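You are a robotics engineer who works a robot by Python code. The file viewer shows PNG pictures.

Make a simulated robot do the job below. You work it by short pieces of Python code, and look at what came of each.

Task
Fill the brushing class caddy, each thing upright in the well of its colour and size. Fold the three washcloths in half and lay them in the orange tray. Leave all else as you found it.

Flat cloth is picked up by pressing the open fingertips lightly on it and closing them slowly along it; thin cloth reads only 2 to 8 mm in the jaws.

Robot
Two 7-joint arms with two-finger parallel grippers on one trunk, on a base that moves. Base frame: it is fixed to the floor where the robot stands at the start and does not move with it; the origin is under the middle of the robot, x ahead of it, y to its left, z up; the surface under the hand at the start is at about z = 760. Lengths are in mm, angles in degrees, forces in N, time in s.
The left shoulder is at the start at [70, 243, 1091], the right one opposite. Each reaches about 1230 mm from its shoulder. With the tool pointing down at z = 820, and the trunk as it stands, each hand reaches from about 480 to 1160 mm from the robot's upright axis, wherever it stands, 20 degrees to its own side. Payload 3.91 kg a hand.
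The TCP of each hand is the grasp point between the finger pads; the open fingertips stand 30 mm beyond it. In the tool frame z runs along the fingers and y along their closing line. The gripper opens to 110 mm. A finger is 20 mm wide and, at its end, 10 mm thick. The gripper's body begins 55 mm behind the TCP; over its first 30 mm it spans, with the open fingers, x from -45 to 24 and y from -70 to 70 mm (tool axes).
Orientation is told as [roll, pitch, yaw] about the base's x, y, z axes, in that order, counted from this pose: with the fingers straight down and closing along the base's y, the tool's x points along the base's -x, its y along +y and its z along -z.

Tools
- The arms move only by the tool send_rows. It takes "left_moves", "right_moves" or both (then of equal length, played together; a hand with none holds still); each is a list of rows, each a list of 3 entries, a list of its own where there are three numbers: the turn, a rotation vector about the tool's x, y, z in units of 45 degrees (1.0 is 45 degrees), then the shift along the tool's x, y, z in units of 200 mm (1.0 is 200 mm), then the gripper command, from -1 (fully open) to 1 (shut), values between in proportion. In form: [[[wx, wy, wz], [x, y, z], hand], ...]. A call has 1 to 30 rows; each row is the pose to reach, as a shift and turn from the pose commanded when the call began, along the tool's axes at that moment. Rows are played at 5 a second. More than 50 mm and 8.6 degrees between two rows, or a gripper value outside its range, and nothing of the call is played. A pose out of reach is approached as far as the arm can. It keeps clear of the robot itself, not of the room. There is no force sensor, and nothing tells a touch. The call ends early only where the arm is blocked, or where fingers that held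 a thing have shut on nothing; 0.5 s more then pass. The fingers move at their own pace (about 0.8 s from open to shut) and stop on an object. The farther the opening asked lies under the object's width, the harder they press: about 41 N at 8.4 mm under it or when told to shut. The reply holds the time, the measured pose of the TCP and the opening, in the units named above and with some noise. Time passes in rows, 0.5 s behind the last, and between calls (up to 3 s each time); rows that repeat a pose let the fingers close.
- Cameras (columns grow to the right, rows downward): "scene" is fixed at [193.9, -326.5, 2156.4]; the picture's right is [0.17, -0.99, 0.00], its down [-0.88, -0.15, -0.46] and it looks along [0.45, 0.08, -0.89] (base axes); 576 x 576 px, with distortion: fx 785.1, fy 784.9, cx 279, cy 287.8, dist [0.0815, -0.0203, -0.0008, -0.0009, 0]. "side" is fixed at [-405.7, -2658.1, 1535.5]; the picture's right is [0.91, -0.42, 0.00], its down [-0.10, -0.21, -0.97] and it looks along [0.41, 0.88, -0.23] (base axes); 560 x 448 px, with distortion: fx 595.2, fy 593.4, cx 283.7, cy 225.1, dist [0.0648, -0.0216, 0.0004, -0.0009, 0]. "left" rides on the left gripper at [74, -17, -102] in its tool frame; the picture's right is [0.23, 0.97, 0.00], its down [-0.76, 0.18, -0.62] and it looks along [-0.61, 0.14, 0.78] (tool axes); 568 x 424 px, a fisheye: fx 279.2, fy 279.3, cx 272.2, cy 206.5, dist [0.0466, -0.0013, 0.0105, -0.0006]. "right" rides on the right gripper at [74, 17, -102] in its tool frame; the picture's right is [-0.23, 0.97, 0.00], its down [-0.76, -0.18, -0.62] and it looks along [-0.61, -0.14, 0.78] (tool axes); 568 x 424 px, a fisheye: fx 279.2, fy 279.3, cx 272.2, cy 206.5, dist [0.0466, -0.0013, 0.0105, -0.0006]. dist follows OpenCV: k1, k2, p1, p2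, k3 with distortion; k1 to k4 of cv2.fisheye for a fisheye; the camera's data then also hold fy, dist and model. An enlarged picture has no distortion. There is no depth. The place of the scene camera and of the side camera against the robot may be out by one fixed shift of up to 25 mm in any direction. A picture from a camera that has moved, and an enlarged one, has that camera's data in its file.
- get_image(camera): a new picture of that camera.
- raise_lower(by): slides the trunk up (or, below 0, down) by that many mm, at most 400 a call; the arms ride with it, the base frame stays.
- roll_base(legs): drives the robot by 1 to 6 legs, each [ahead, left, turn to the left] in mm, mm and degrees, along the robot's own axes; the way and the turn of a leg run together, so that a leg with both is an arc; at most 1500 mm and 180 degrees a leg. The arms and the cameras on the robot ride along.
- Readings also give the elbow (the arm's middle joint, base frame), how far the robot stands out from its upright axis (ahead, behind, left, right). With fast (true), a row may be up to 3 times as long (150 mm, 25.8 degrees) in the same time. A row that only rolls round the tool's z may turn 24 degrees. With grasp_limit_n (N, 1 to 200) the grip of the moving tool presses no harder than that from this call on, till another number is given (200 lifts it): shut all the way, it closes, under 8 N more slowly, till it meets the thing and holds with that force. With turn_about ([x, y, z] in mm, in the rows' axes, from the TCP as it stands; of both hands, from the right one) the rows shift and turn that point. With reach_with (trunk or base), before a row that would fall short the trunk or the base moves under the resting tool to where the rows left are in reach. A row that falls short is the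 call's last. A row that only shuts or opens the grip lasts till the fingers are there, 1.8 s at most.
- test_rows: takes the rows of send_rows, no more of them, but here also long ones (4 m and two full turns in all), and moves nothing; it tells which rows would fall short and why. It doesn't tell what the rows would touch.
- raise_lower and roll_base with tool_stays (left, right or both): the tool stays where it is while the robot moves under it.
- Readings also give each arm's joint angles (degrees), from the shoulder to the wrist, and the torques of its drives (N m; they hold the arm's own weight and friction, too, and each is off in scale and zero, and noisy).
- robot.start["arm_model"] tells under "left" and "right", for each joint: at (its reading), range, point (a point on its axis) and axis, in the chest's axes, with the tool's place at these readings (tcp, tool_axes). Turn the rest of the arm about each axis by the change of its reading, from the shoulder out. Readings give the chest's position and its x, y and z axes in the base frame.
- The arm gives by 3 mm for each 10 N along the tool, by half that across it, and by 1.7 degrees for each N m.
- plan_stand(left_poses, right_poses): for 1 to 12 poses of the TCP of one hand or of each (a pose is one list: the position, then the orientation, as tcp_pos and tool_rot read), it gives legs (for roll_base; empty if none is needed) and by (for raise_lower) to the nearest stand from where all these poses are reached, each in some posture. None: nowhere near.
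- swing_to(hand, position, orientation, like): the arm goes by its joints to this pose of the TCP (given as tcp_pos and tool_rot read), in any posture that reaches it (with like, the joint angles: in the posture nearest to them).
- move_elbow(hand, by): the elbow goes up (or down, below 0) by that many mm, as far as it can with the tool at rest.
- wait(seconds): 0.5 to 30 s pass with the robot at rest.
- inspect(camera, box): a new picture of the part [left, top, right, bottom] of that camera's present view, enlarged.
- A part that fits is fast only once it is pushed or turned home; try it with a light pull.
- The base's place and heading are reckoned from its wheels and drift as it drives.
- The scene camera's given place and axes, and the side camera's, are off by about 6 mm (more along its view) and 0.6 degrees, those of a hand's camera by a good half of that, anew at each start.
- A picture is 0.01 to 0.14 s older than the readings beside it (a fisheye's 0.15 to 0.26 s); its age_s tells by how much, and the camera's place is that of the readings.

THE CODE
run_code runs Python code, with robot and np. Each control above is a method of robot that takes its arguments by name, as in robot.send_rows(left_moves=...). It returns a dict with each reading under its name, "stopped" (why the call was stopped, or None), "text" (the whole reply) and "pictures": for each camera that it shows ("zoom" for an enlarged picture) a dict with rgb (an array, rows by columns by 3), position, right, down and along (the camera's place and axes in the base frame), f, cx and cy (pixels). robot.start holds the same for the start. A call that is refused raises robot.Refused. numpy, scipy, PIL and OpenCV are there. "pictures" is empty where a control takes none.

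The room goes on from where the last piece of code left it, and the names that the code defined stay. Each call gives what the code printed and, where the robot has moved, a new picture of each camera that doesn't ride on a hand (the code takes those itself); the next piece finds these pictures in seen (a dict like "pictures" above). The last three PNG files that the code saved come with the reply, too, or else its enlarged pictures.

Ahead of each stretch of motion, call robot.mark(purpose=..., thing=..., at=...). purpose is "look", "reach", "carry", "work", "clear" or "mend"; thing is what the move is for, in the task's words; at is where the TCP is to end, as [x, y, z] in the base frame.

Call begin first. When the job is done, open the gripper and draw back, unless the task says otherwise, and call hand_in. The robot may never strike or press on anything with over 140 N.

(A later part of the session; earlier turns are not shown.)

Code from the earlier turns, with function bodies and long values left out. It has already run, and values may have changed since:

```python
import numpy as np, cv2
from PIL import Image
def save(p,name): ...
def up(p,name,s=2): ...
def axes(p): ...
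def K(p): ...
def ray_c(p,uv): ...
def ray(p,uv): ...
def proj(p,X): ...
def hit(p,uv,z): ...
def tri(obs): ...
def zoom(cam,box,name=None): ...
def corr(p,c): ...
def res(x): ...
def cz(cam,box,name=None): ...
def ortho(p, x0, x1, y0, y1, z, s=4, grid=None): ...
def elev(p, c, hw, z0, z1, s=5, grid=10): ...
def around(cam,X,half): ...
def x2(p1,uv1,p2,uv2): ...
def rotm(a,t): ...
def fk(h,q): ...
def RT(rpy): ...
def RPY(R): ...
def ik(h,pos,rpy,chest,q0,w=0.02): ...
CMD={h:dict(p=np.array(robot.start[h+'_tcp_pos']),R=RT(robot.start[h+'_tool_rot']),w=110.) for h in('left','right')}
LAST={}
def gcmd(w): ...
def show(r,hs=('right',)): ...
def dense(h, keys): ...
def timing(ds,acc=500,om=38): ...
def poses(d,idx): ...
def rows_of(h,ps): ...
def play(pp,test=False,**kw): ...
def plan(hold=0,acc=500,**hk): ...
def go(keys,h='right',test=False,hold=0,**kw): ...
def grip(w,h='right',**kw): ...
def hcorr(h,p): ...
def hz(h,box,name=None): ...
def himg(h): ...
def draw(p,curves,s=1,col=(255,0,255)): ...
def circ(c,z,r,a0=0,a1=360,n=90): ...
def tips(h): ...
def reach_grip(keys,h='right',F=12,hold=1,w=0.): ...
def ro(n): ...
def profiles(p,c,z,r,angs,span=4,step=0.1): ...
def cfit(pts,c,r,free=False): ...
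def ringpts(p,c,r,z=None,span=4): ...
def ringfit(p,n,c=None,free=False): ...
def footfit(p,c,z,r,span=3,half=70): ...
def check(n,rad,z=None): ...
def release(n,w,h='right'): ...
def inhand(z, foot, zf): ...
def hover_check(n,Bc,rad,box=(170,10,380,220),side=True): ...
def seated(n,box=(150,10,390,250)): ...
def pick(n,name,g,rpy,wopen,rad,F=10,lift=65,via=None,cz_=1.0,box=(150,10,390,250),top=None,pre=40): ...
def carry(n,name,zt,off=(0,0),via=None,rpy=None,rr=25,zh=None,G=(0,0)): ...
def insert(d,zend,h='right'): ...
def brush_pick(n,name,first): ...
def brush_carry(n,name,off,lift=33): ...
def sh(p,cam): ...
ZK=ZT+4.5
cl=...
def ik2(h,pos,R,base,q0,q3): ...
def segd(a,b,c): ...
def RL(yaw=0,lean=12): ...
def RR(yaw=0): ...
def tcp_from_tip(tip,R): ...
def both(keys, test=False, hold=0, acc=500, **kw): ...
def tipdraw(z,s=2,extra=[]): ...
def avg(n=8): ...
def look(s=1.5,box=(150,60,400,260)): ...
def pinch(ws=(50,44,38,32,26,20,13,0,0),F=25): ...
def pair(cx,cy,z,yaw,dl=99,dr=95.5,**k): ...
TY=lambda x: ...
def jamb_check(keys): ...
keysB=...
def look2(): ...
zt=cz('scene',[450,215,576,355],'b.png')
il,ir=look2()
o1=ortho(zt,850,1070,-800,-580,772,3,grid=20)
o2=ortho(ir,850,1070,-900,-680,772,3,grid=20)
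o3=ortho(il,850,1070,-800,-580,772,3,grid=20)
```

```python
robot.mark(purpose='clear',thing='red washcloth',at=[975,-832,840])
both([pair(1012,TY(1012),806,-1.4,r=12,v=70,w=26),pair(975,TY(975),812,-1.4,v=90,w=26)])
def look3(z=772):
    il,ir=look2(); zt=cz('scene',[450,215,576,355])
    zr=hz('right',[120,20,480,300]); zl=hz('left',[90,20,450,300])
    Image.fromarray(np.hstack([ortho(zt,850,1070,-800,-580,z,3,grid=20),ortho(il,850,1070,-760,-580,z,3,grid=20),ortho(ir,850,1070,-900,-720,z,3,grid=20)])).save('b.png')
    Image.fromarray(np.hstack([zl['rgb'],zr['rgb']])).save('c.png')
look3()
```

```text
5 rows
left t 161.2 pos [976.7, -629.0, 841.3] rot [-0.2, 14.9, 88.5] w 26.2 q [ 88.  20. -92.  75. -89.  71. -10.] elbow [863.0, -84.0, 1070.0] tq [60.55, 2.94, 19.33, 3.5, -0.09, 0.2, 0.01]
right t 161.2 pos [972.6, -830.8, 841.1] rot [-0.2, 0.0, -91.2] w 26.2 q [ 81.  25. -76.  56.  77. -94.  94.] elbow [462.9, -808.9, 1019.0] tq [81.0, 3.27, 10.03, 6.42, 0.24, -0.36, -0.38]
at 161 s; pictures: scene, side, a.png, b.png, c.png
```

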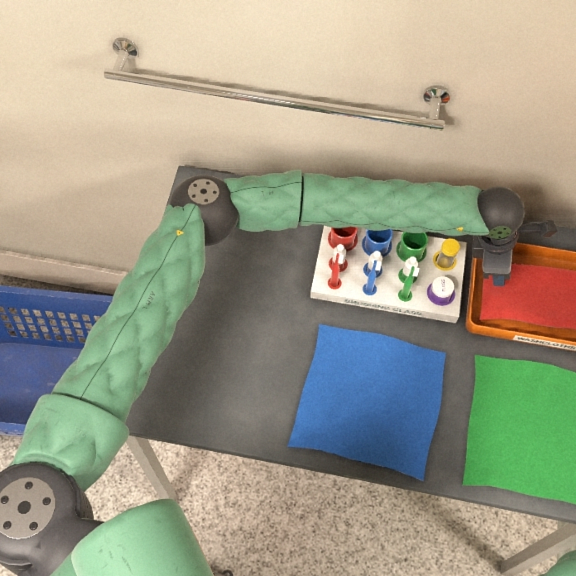

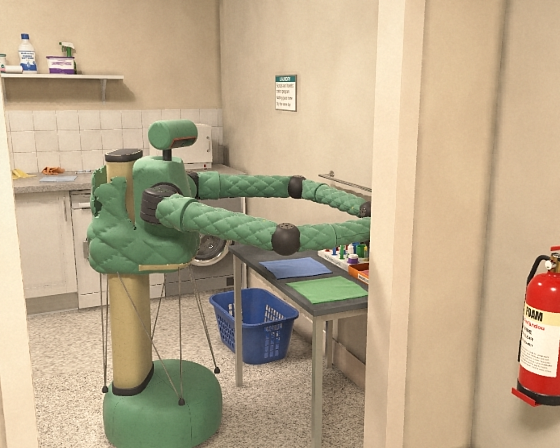

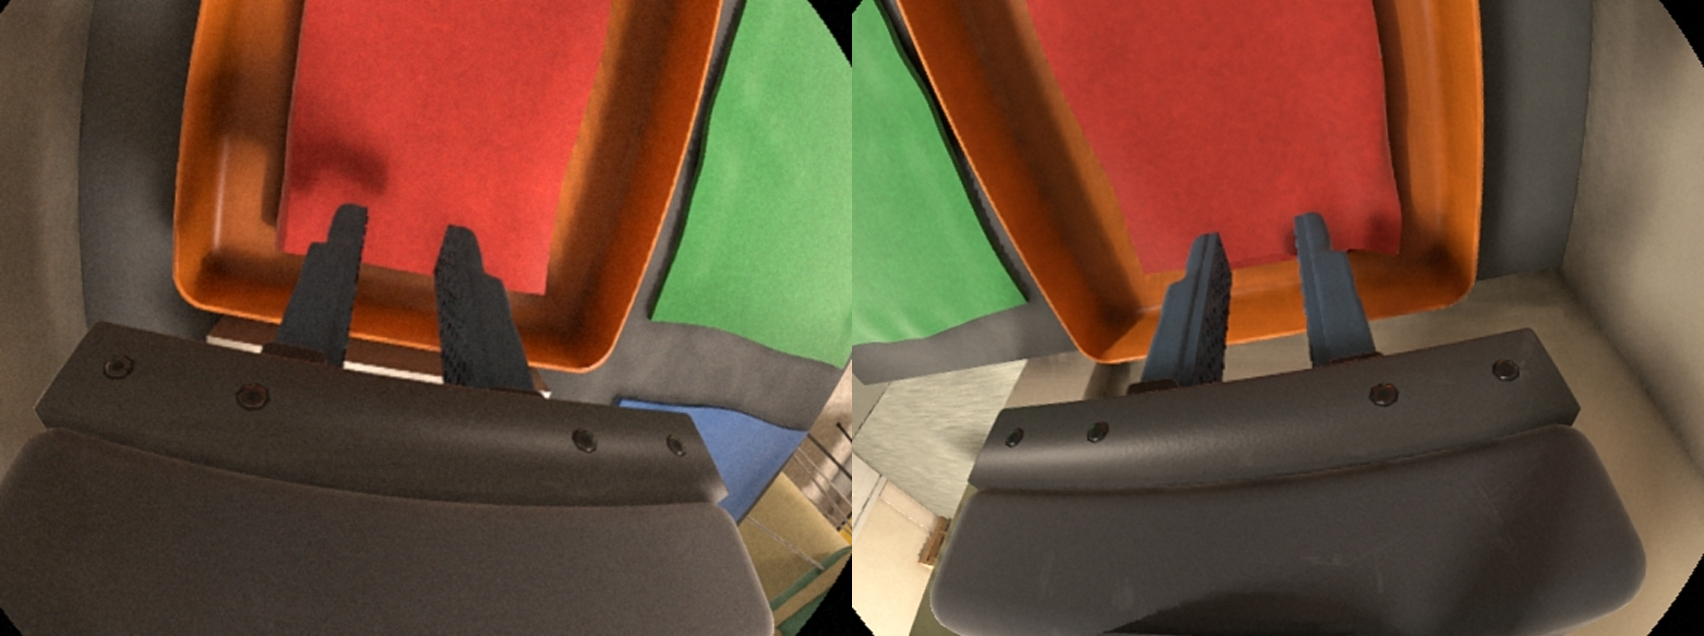

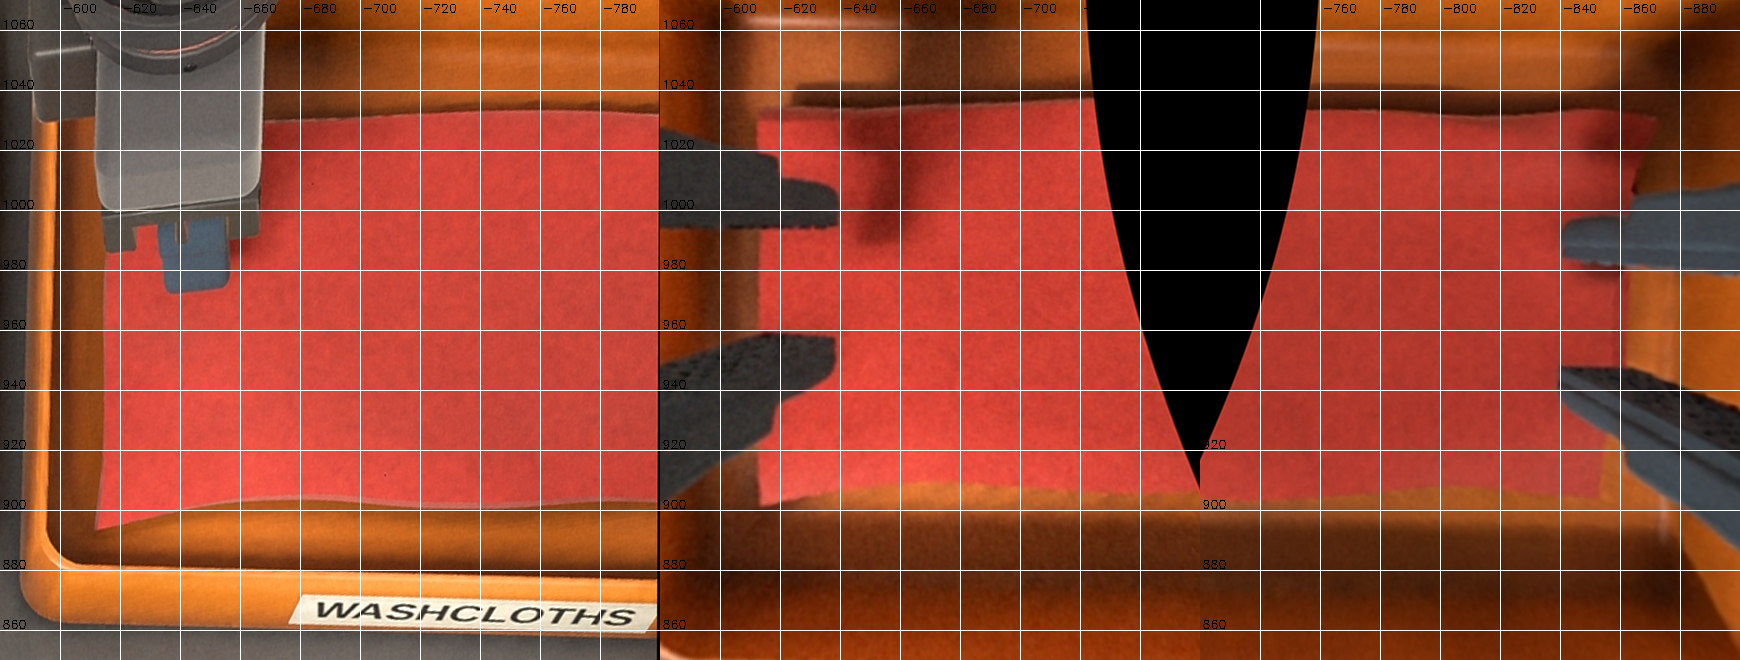

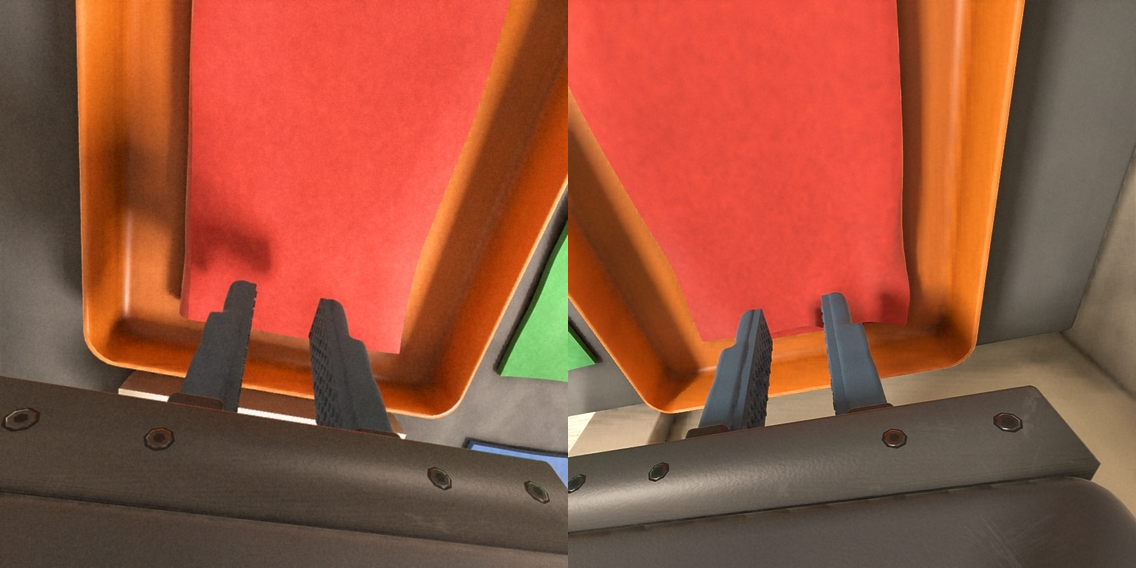

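```python
robot.mark(purpose='work',thing='red washcloth',at=[990,-832,800])
tq0={h:np.array(LAST[h+'_joint torques']) for h in('left','right')}; e0={h:np.array(LAST[h+'_tcp_pos'])-CMD[h]['p'] for h in tq0}
def contact():
    for h in('left','right'): print(h,'meas-cmd',np.array(LAST[h+'_tcp_pos'])-CMD[h]['p'],'was',e0[h],'dtq',np.array(LAST[h+'_joint torques'])-tq0[h])
k1=pair(968,TY(968),782,-1.4,v=70,r=6); k2=pair(968,TY(968),770.3,-1.4,v=20); k2['L'][2]+=1.3
both([k1,k2]); contact(); look()
```

```text
6 rows
left t 162.7 pos [969.8, -629.2, 802.8] rot [-0.2, 15.0, 88.5] w 26.2 q [ 86.  20. -94.  75. -91.  69.  -9.] elbow [862.0, -86.0, 1050.0] tq [58.25, 2.21, 17.46, 4.11, -0.16, 0.31, 0.13]
right t 162.7 pos [965.4, -830.4, 801.6] rot [-0.2, 0.0, -91.2] w 26.2 q [ 79.  25. -77.  57.  77. -91.  94.] elbow [456.0, -811.0, 1002.0] tq [74.61, 4.67, 8.18, 6.53, 0.24, -0.12, -0.41]
left meas-cmd [-0.81 -0.24  1.22] was [-0.91  0.13 -0.68] dtq [-2.3  -0.73 -1.87  0.61 -0.07  0.11  0.12]
right meas-cmd [-0.27  0.77  1.3 ] was [-0.07  0.54 -0.9 ] dtq [-6.39  1.4  -1.85  0.11  0.    0.24 -0.03]
at 163 s; pictures: scene, side, a.png
```

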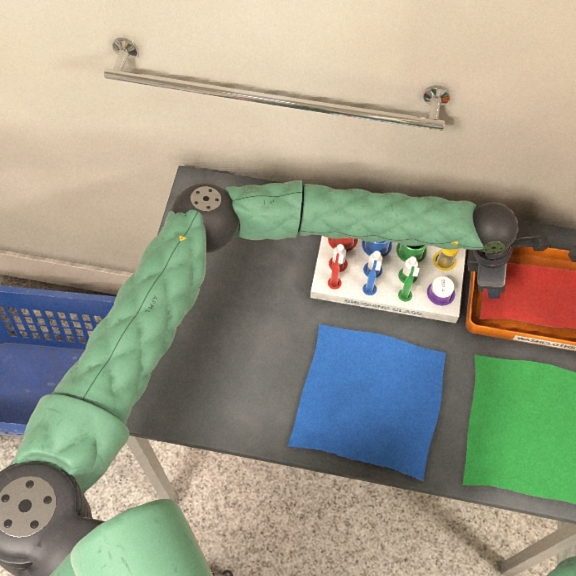

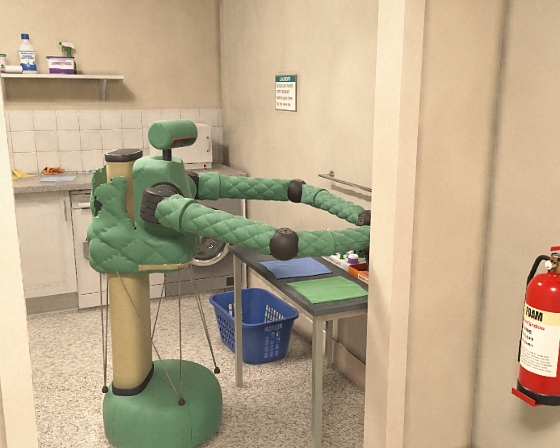

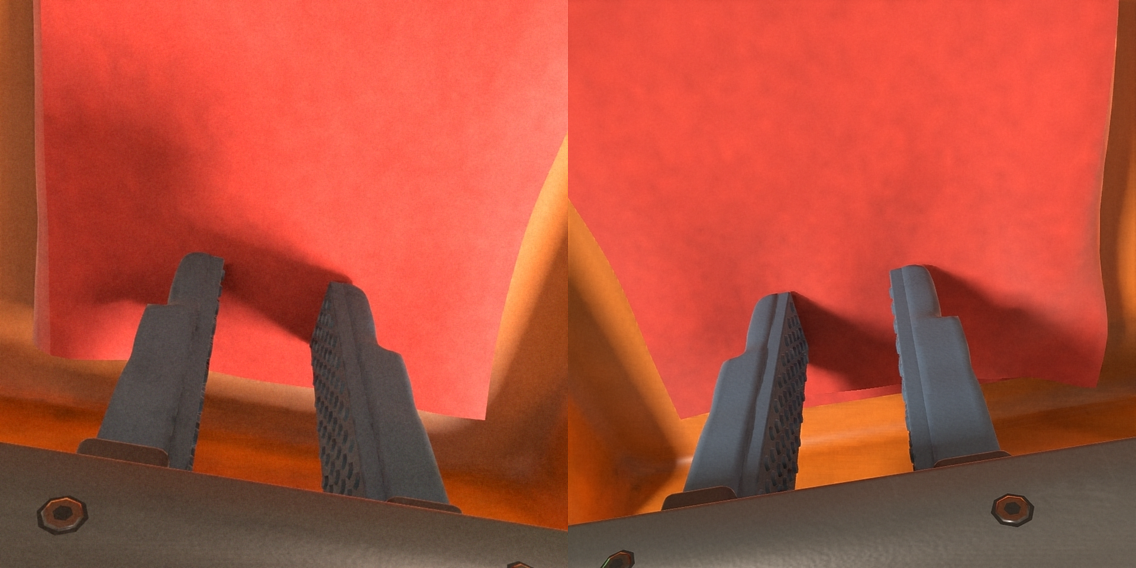

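```python
ztA=cz('scene',[450,215,576,355]); irA=himg('right'); ilA=himg('left')
k1=pair(969,TY(969),771.0,-1.4,v=10); k1['L'][2]+=1.0
k2=pair(979,TY(979),771.2,-1.4,v=20); k2['L'][2]+=0.9
both([k1,k2]); contact()
zt=cz('scene',[450,215,576,355]); ir=himg('right'); il=himg('left')
Image.fromarray(np.vstack([np.hstack([ortho(a,850,1070,-800,-580,771,3,grid=20),ortho(b,850,1070,-900,-740,771,3,grid=20),ortho(c,850,1070,-740,-580,771,3,grid=20)]) for a,b,c in((ztA,irA,ilA),(zt,ir,il))])).save('b.png')
```

```text
4 rows
left t 163.9 pos [980.0, -629.4, 802.8] rot [-0.1, 14.9, 88.5] w 26.2 q [ 86.  20. -93.  73. -90.  69. -10.] elbow [861.0, -88.0, 1049.0] tq [59.59, 3.83, 17.15, 3.18, -0.34, 0.39, 0.09]
right t 163.9 pos [976.3, -831.2, 802.2] rot [-0.3, 0.0, -91.2] w 26.2 q [ 79.  24. -77.  54.  77. -91.  93.] elbow [467.0, -801.0, 1004.0] tq [77.4, 3.94, 8.63, 6.21, -0.02, -0.01, -0.36]
left meas-cmd [-1.61 -0.17  0.72] was [-0.91  0.13 -0.68] dtq [-0.96  0.89 -2.18 -0.32 -0.25  0.19  0.08]
right meas-cmd [-0.37  0.24  1.  ] was [-0.07  0.54 -0.9 ] dtq [-3.6   0.67 -1.4  -0.21 -0.26  0.35  0.02]
at 164 s; pictures: scene, side, b.png
```

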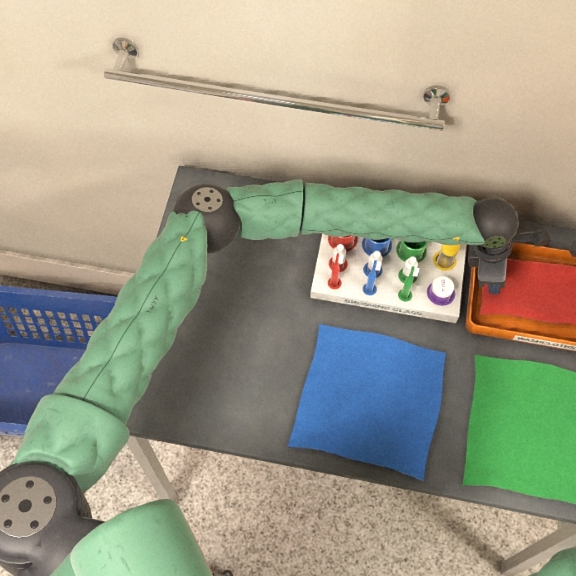

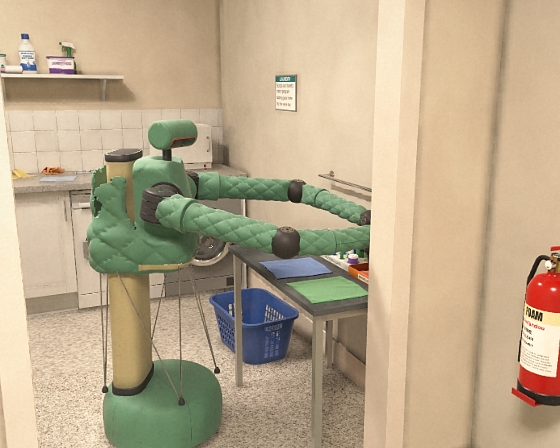

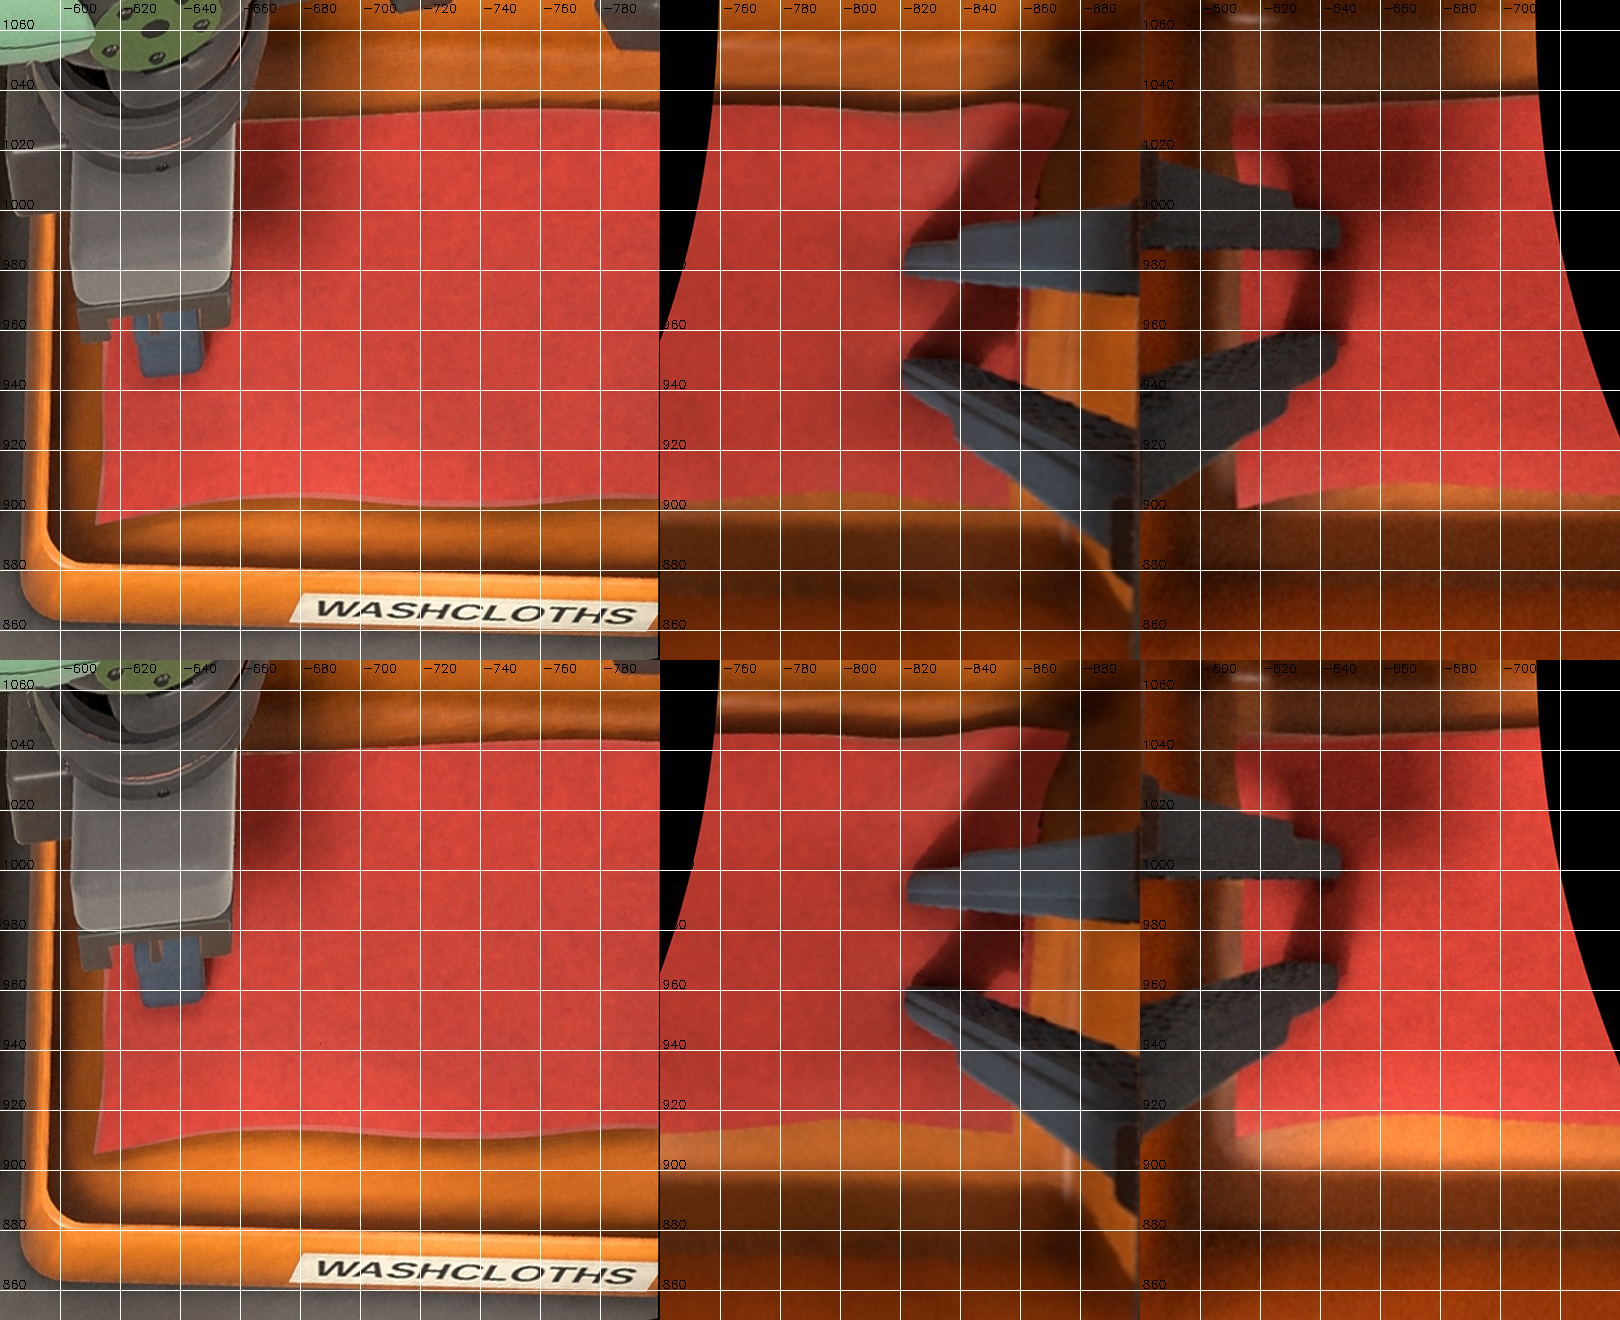

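```python
zq=around('scene',np.array([710,-110,770.]),95); print('red corners after the pinch',hit(zq,[(52,430),(451,494),(148,113)],ZK),'before',cl['red'])
yb=-4.7; cb=np.array([693.5,-420.5])
robot.mark(purpose='reach',thing='blue washcloth',at=[685,-520,794])
keysC=[pair(975,TY(975),835,-1.4,r=25,w=30,v=120),pair(770,-728,850,-1.4,r=70,w=44),pair(cb[0],cb[1],835,yb,dl=100,dr=101,r=35,w=56),pair(cb[0],cb[1],778,yb,dl=100,dr=101,v=120,w=56)]
jamb_check(keysC); both(keysC,test=True)
both(keysC)
il,ir=look2()
zt=cz('scene',[450,215,576,355],'b.png')
zs=around('side',np.array([690,-470,785.]),30); Image.fromarray(tipdraw(zs,1.5)).save('c.png')
```

```text
red corners after the pinch [[ 599.1    12.58  766.3 ]
 [ 600.25 -232.95  766.3 ]
 [ 816.63    5.34  766.3 ]] before [[ 584.47   12.53  766.3 ]
 [ 582.11 -234.03  766.3 ]
 [ 833.68 -238.27  766.3 ]
 [ 833.91    8.91  766.3 ]]
[ 972.67 -831.34  835.  ] [ 82.  23. -77.  53.  78. -93.  92.] elbow [ 474. -798. 1032.] jamb 102 | left [ 88.  19. -93.  72. -87.  72. -11.] [ 864.  -94. 1079.]
[ 767.67 -823.47  850.  ] [ 79.  48. -77.  91.  83. -95. 106.] elbow [ 277. -913. 1029.] jamb 92 | left [ 90.  20. -93.  97. -94.  72.  14.] [ 867.  -81. 1090.]
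[ 685.22 -521.16  835.  ] [ 75.  39. -77. 120.  82. -98. 145.] elbow [ 342. -879.  987.] jamb 326 | left [ 87.  52. -93. 134. -99.  73.  16.] [ 844.  217. 1073.]
[ 685.22 -521.16  778.  ] [ 69.  39. -77. 119.  76. -97. 144.] elbow [ 333. -873.  945.] jamb 332 | left [  80.   52.  -93.  133. -105.   72.   16.] [ 841.  217. 1029.]
camera centres apart, least 68.49542251763313
18 rows; every row is in reach
18 rows
left t 168.6 pos [702.2, -312.7, 807.6] rot [0.2, 15.2, 85.4] w 54.0 q [  86.   52.  -99.  134. -105.   68.   17.] elbow [838.0, 217.0, 1062.0] tq [38.94, 5.33, 16.5, 6.21, -0.38, 0.21, 0.07]
right t 168.6 pos [684.7, -521.2, 808.2] rot [-0.2, 0.0, -94.3] w 54.3 q [ 71.  39. -78. 120.  77. -97. 145.] elbow [334.0, -879.0, 954.0] tq [57.11, 6.04, 11.39, 6.9, 0.08, -0.3, -0.31]
at 169 s; pictures: scene, side, a.png, b.png, c.png
```

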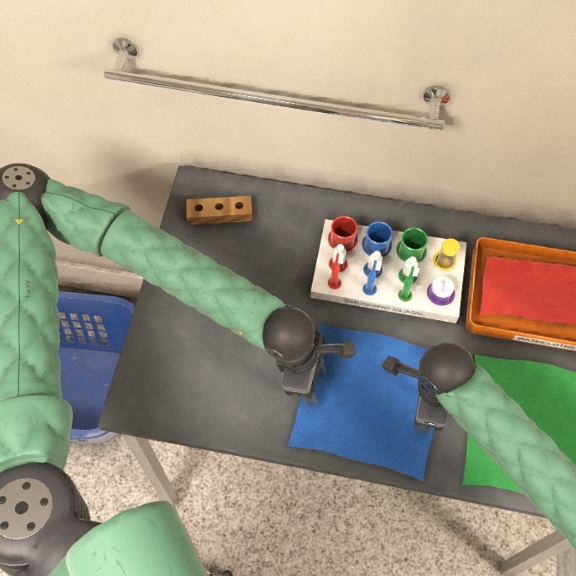

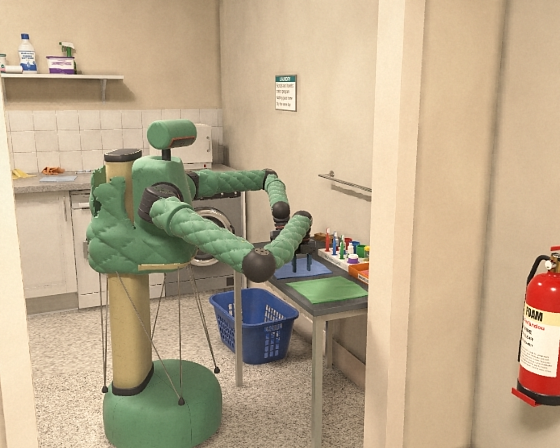

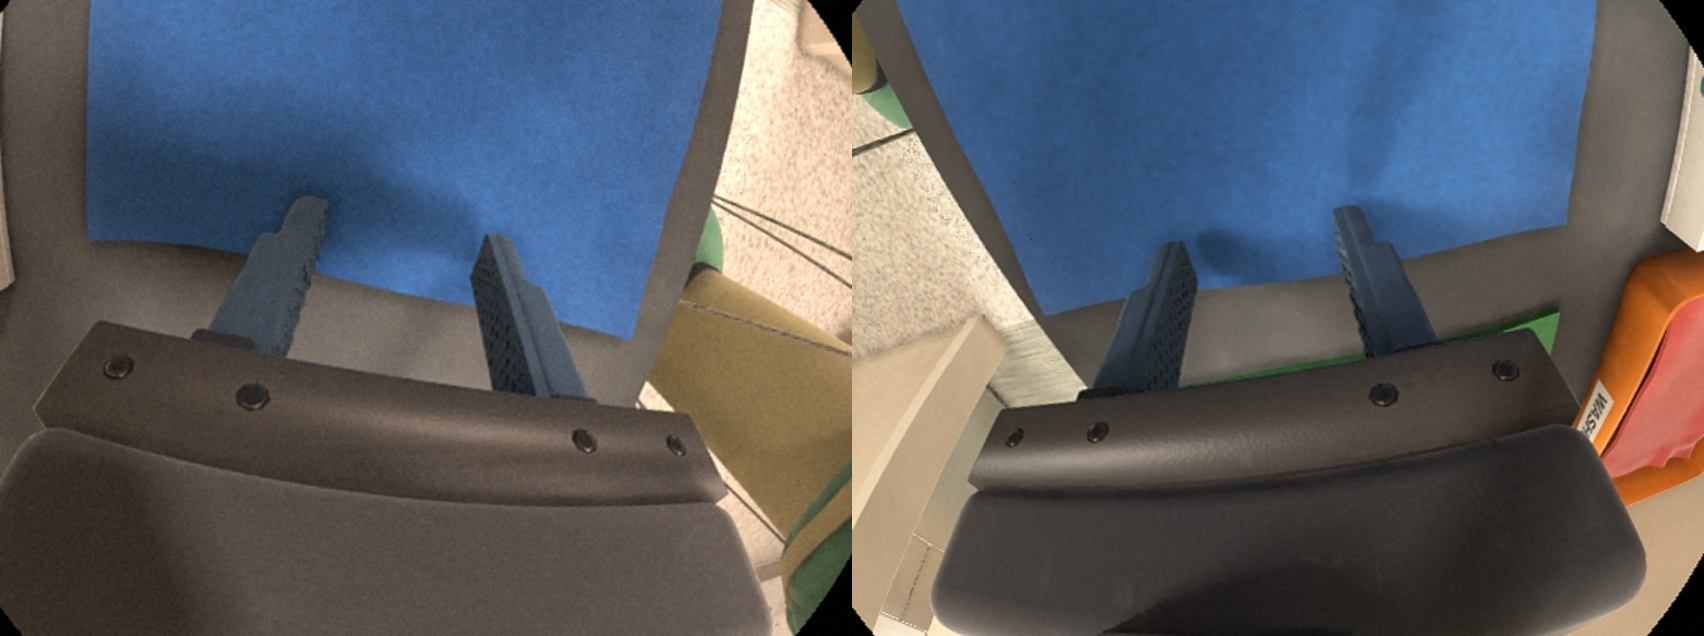

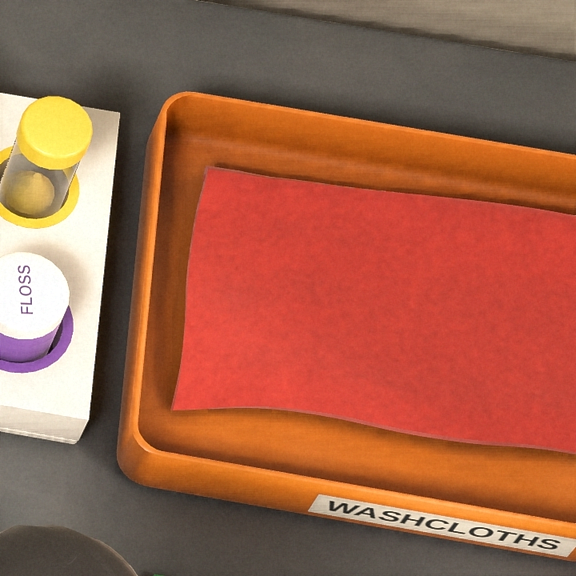

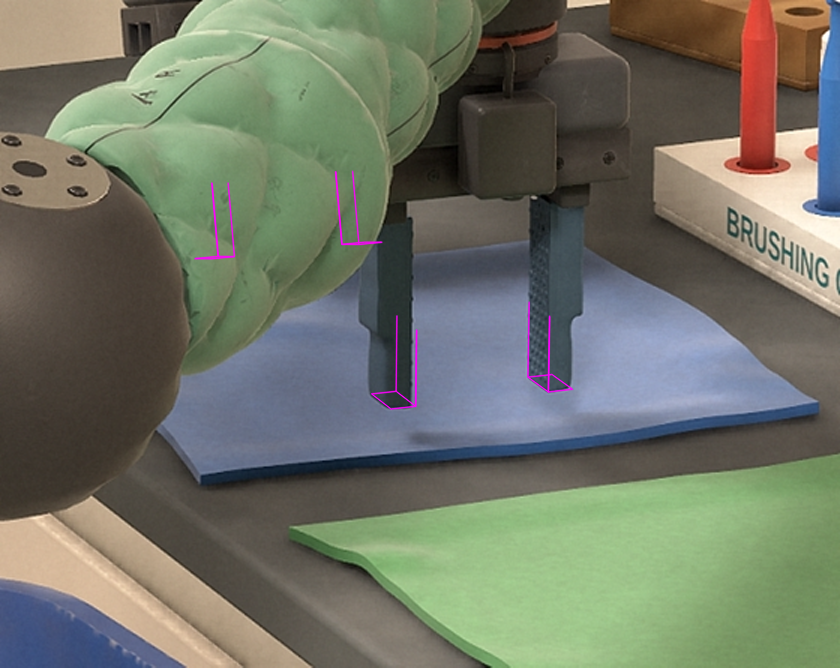

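```python
def press(c,yaw,dl,dr,zr=763.2,zl=765.6):
    global tq0,e0
    tq0={h:np.array(LAST[h+'_joint torques']) for h in('left','right')}; e0={h:np.array(LAST[h+'_tcp_pos'])-CMD[h]['p'] for h in tq0}
    k1=pair(c[0],c[1],770,yaw,dl=dl,dr=dr,v=50); k2=pair(c[0],c[1],zr,yaw,dl=dl,dr=dr,v=20); k2['L'][2]=zl
    both([k1,k2]); contact()
press(cb,yb,100,101); look()
```

```text
3 rows
left t 169.5 pos [702.5, -312.5, 795.6] rot [0.2, 15.3, 85.4] w 54.0 q [  86.   52. -100.  134. -106.   67.   17.] elbow [839.0, 215.0, 1060.0] tq [37.67, 4.96, 13.88, 5.53, -0.48, 0.32, 0.07]
right t 169.5 pos [684.6, -521.6, 794.6] rot [0.0, 0.0, -94.3] w 54.3 q [ 70.  39. -79. 120.  76. -96. 145.] elbow [332.0, -878.0, 946.0] tq [53.6, 6.92, 10.06, 7.12, 0.37, -0.44, -0.38]
left meas-cmd [0.17 0.6  1.02] was [-0.13  0.4  -0.38] dtq [-1.27 -0.37 -2.62 -0.68 -0.1   0.11  0.  ]
right meas-cmd [-0.62 -0.44  1.4 ] was [-0.52 -0.04  0.2 ] dtq [-3.51  0.88 -1.33  0.22  0.29 -0.14 -0.07]
at 170 s; pictures: scene, side, a.png
```

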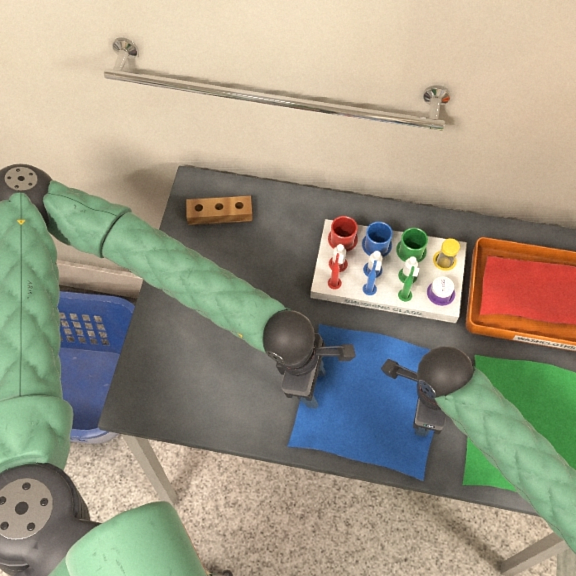

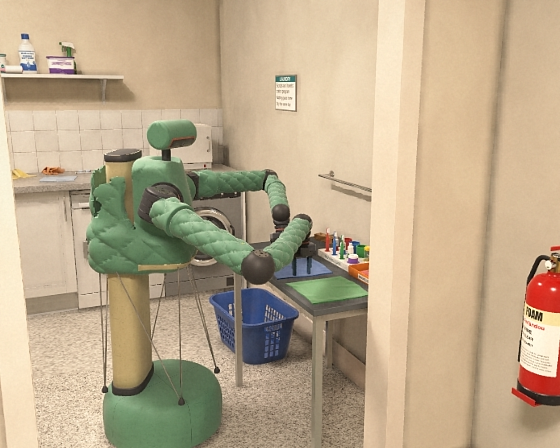

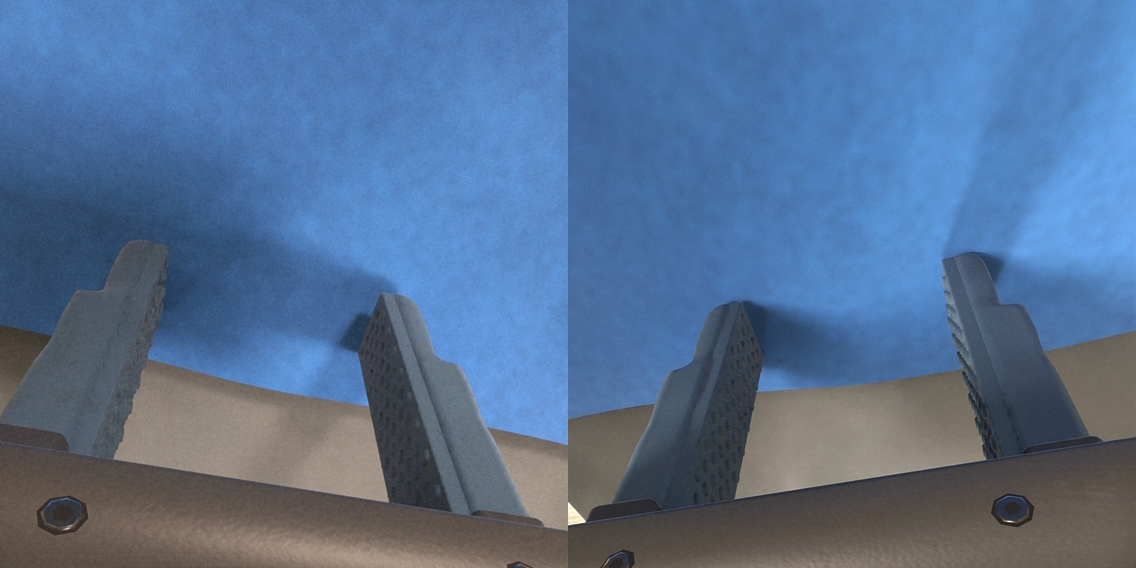

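```python
robot.mark(purpose='work',thing='blue washcloth',at=[685,-521,930])
pinch(ws=(48,41,34,27,20,13,0)); look()
zs=around('side',np.array([690,-500,785.]),26); save(zs,'b.png')
zt=around('scene',np.array([700,-420,770.]),95); Image.fromarray(ortho(zt,550,850,-575,-275,ZK,3,grid=25)).save('c.png')
```

```text
7 rows
left t 174.4 pos [702.1, -312.7, 795.4] rot [-0.1, 15.0, 85.3] w 4.6 q [  86.   52. -100.  134. -106.   68.   17.] elbow [839.0, 214.0, 1059.0] tq [37.52, 4.6, 14.37, 5.77, -0.38, 0.59, 0.16]
right t 174.4 pos [684.1, -520.9, 794.9] rot [0.1, 0.2, -94.7] w 4.9 q [ 70.  39. -78. 120.  76. -96. 145.] elbow [331.0, -878.0, 945.0] tq [53.04, 6.72, 9.61, 6.74, -0.21, -0.31, -0.52]
at 174 s; pictures: scene, side, a.png, b.png, c.png
```

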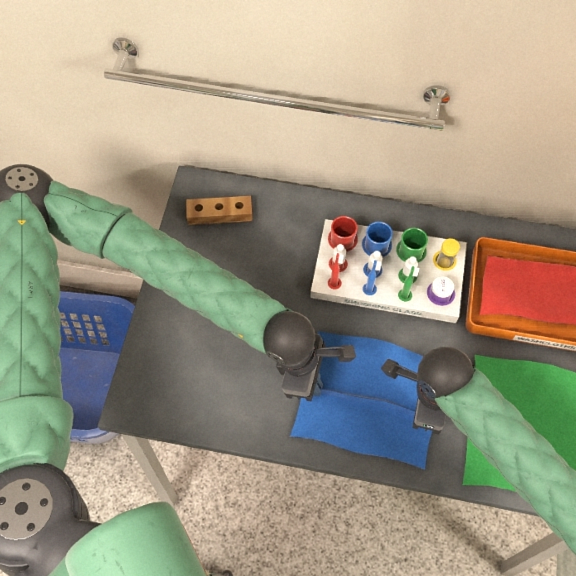

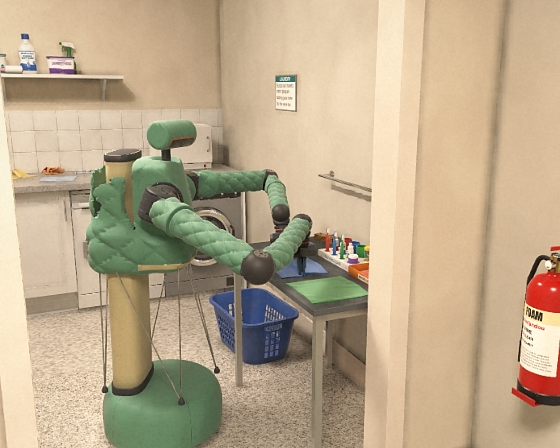

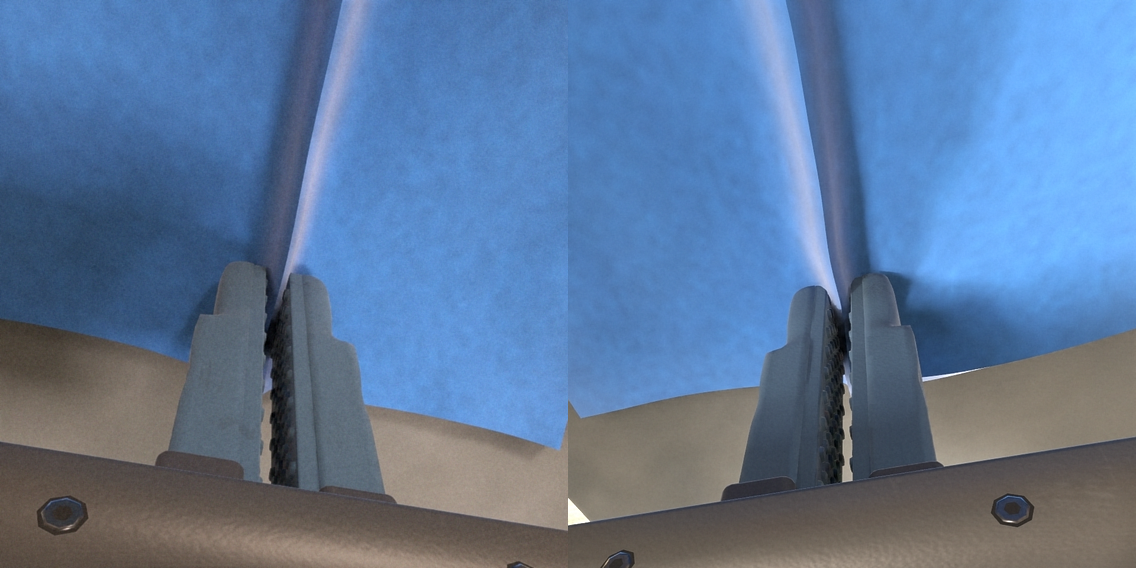

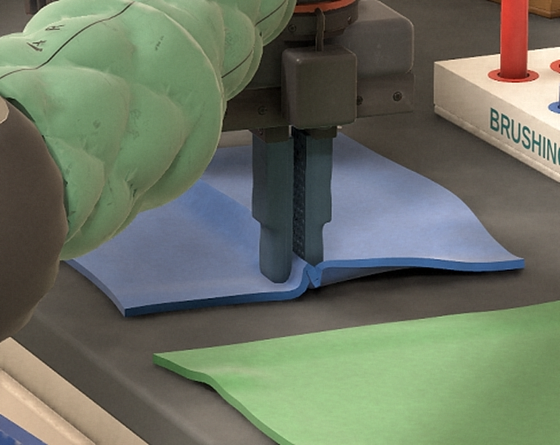

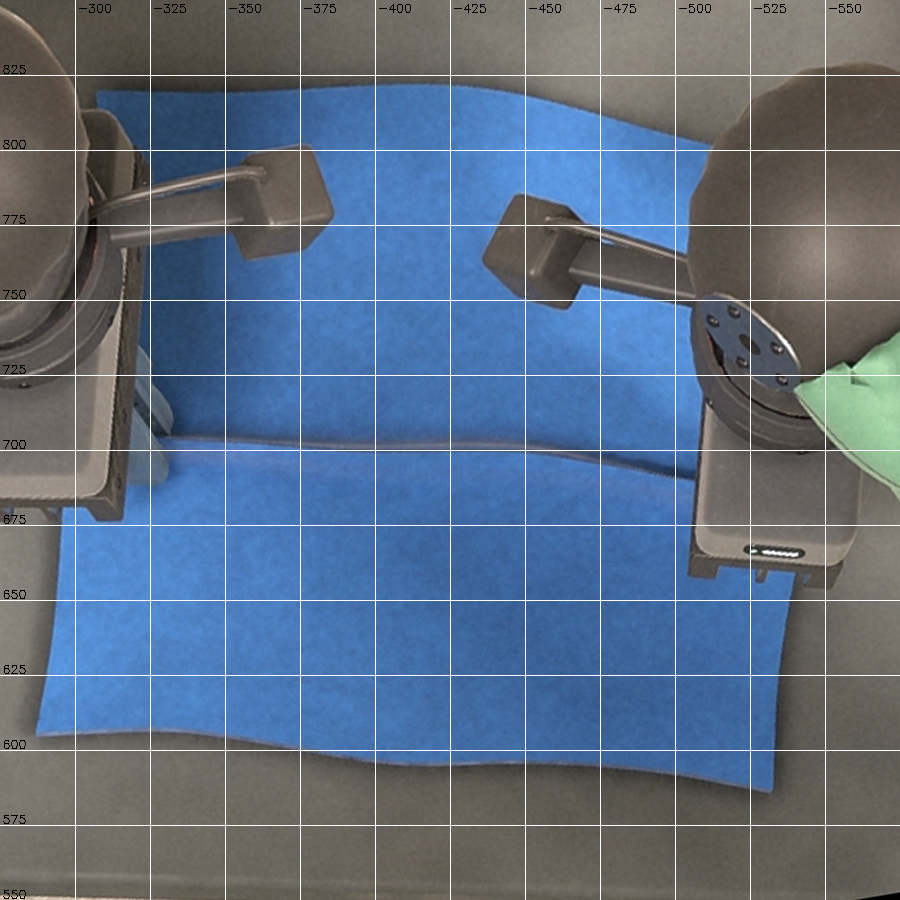

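```python
robot.mark(purpose='carry',thing='blue washcloth',at=[998,-836,817])
D=dict(dl=100,dr=101)
keysD=[pair(cb[0],cb[1],790,yb,v=60,**D),pair(cb[0],cb[1],908,yb,v=120,r=30,**D),pair(745,-690,908,-2,v=170,r=40,**D),pair(790,TY(790)+3,908,-1.4,v=120,**D)]
both(keysD,acc=350)
look2(); zs=around('side',np.array([790,-800,850.]),36); save(zs,'b.png')
zt=cz('scene',[440,290,576,426],'c.png')
```

```text
19 rows
left t 179.4 pos [792.2, -620.0, 937.6] rot [0.1, 14.8, 88.5] w 4.6 q [ 95.  22. -92.  98. -89.  74.  12.] elbow [865.0, -70.0, 1135.0] tq [54.79, 2.71, 20.11, 1.9, -0.22, 0.26, 0.14]
right t 179.4 pos [787.3, -828.9, 937.8] rot [-0.2, 0.0, -91.4] w 4.9 q [  84.   46.  -75.   90.   85. -100.  106.] elbow [293.0, -914.0, 1055.0] tq [66.35, 5.12, 12.51, 4.11, 0.1, -0.3, -0.43]
at 180 s; pictures: scene, side, a.png, b.png, c.png
```

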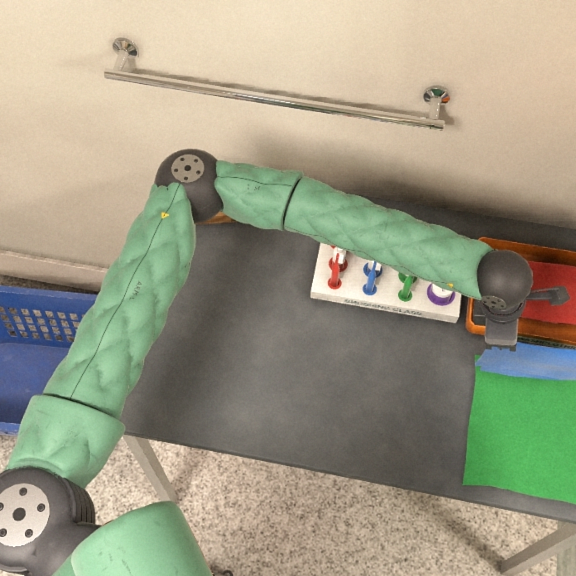

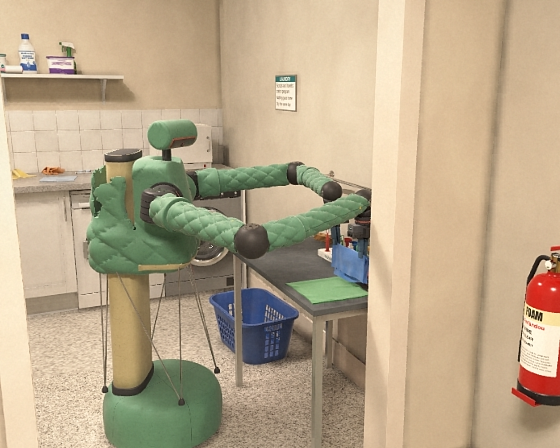

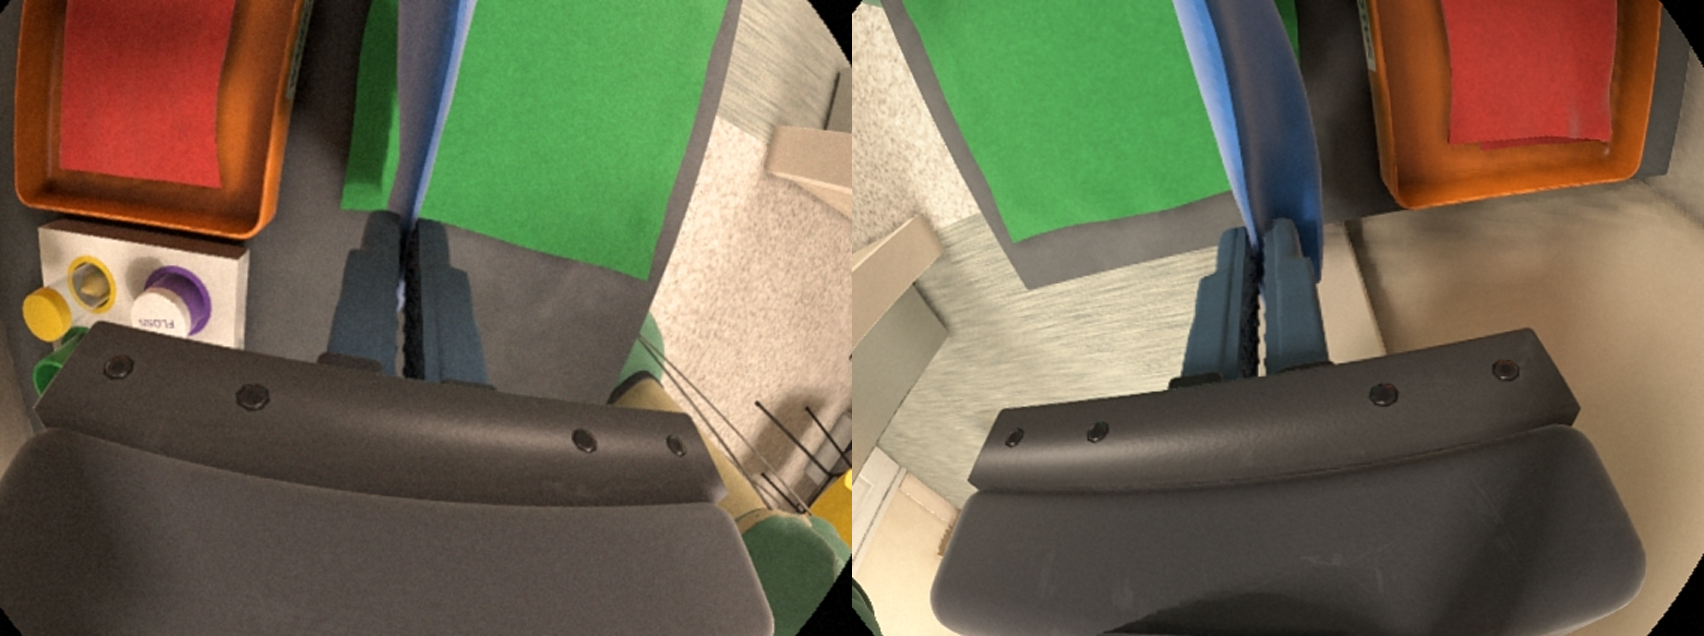

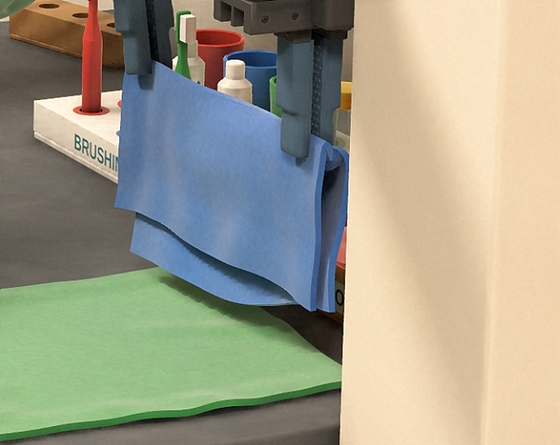

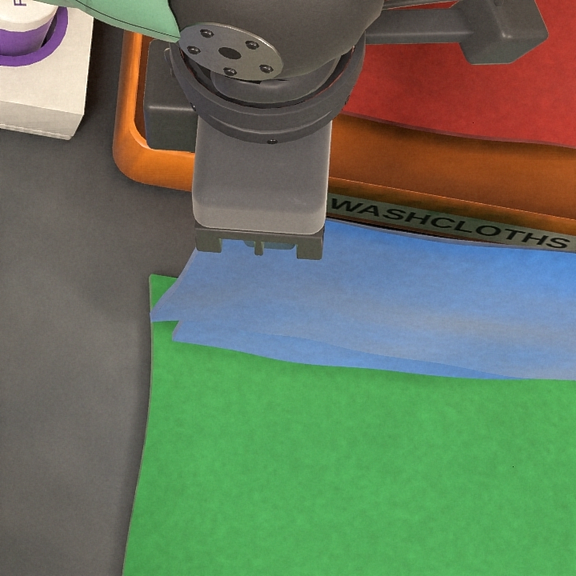

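```python
keysE=[pair(860,TY(860)+3,903,-1.4,r=30,v=140,**D),pair(926,TY(926)+2,880,-1.4,r=25,v=110,**D),pair(967,TY(967)+1,844,-1.4,r=25,v=80,**D),pair(1004,TY(1004)+1,788,-1.4,v=70,**D)]
jamb_check(keysE[:2]); both(keysE); look3(778)
```

```text
[ 857.53 -831.03  903.  ] [ 83.  38. -75.  76.  83. -99. 101.] elbow [ 364. -877. 1051.] jamb 78 | left [ 93.  21. -92.  88. -88.  74.   3.] [ 868.  -73. 1120.]
[ 923.53 -833.64  880.  ] [ 83.  30. -75.  64.  80. -97.  96.] elbow [ 426. -838. 1044.] jamb 84 | left [ 91.  20. -92.  80. -87.  74.  -4.] [ 867.  -79. 1103.]
15 rows
left t 183.4 pos [1005.1, -627.1, 817.7] rot [0.3, 14.9, 88.6] w 4.6 q [ 86.  19. -93.  70. -89.  70. -14.] elbow [861.0, -92.0, 1056.0] tq [60.94, 3.63, 17.49, 3.53, -0.21, 0.5, 0.15]
right t 183.4 pos [1001.5, -834.6, 818.1] rot [-0.2, 0.0, -91.4] w 4.9 q [ 82.  20. -79.  48.  78. -90.  90.] elbow [493.0, -781.0, 1023.0] tq [80.39, 5.28, 7.9, 6.08, -0.29, -0.33, -0.35]
at 183 s; pictures: scene, side, a.png, b.png, c.png
```

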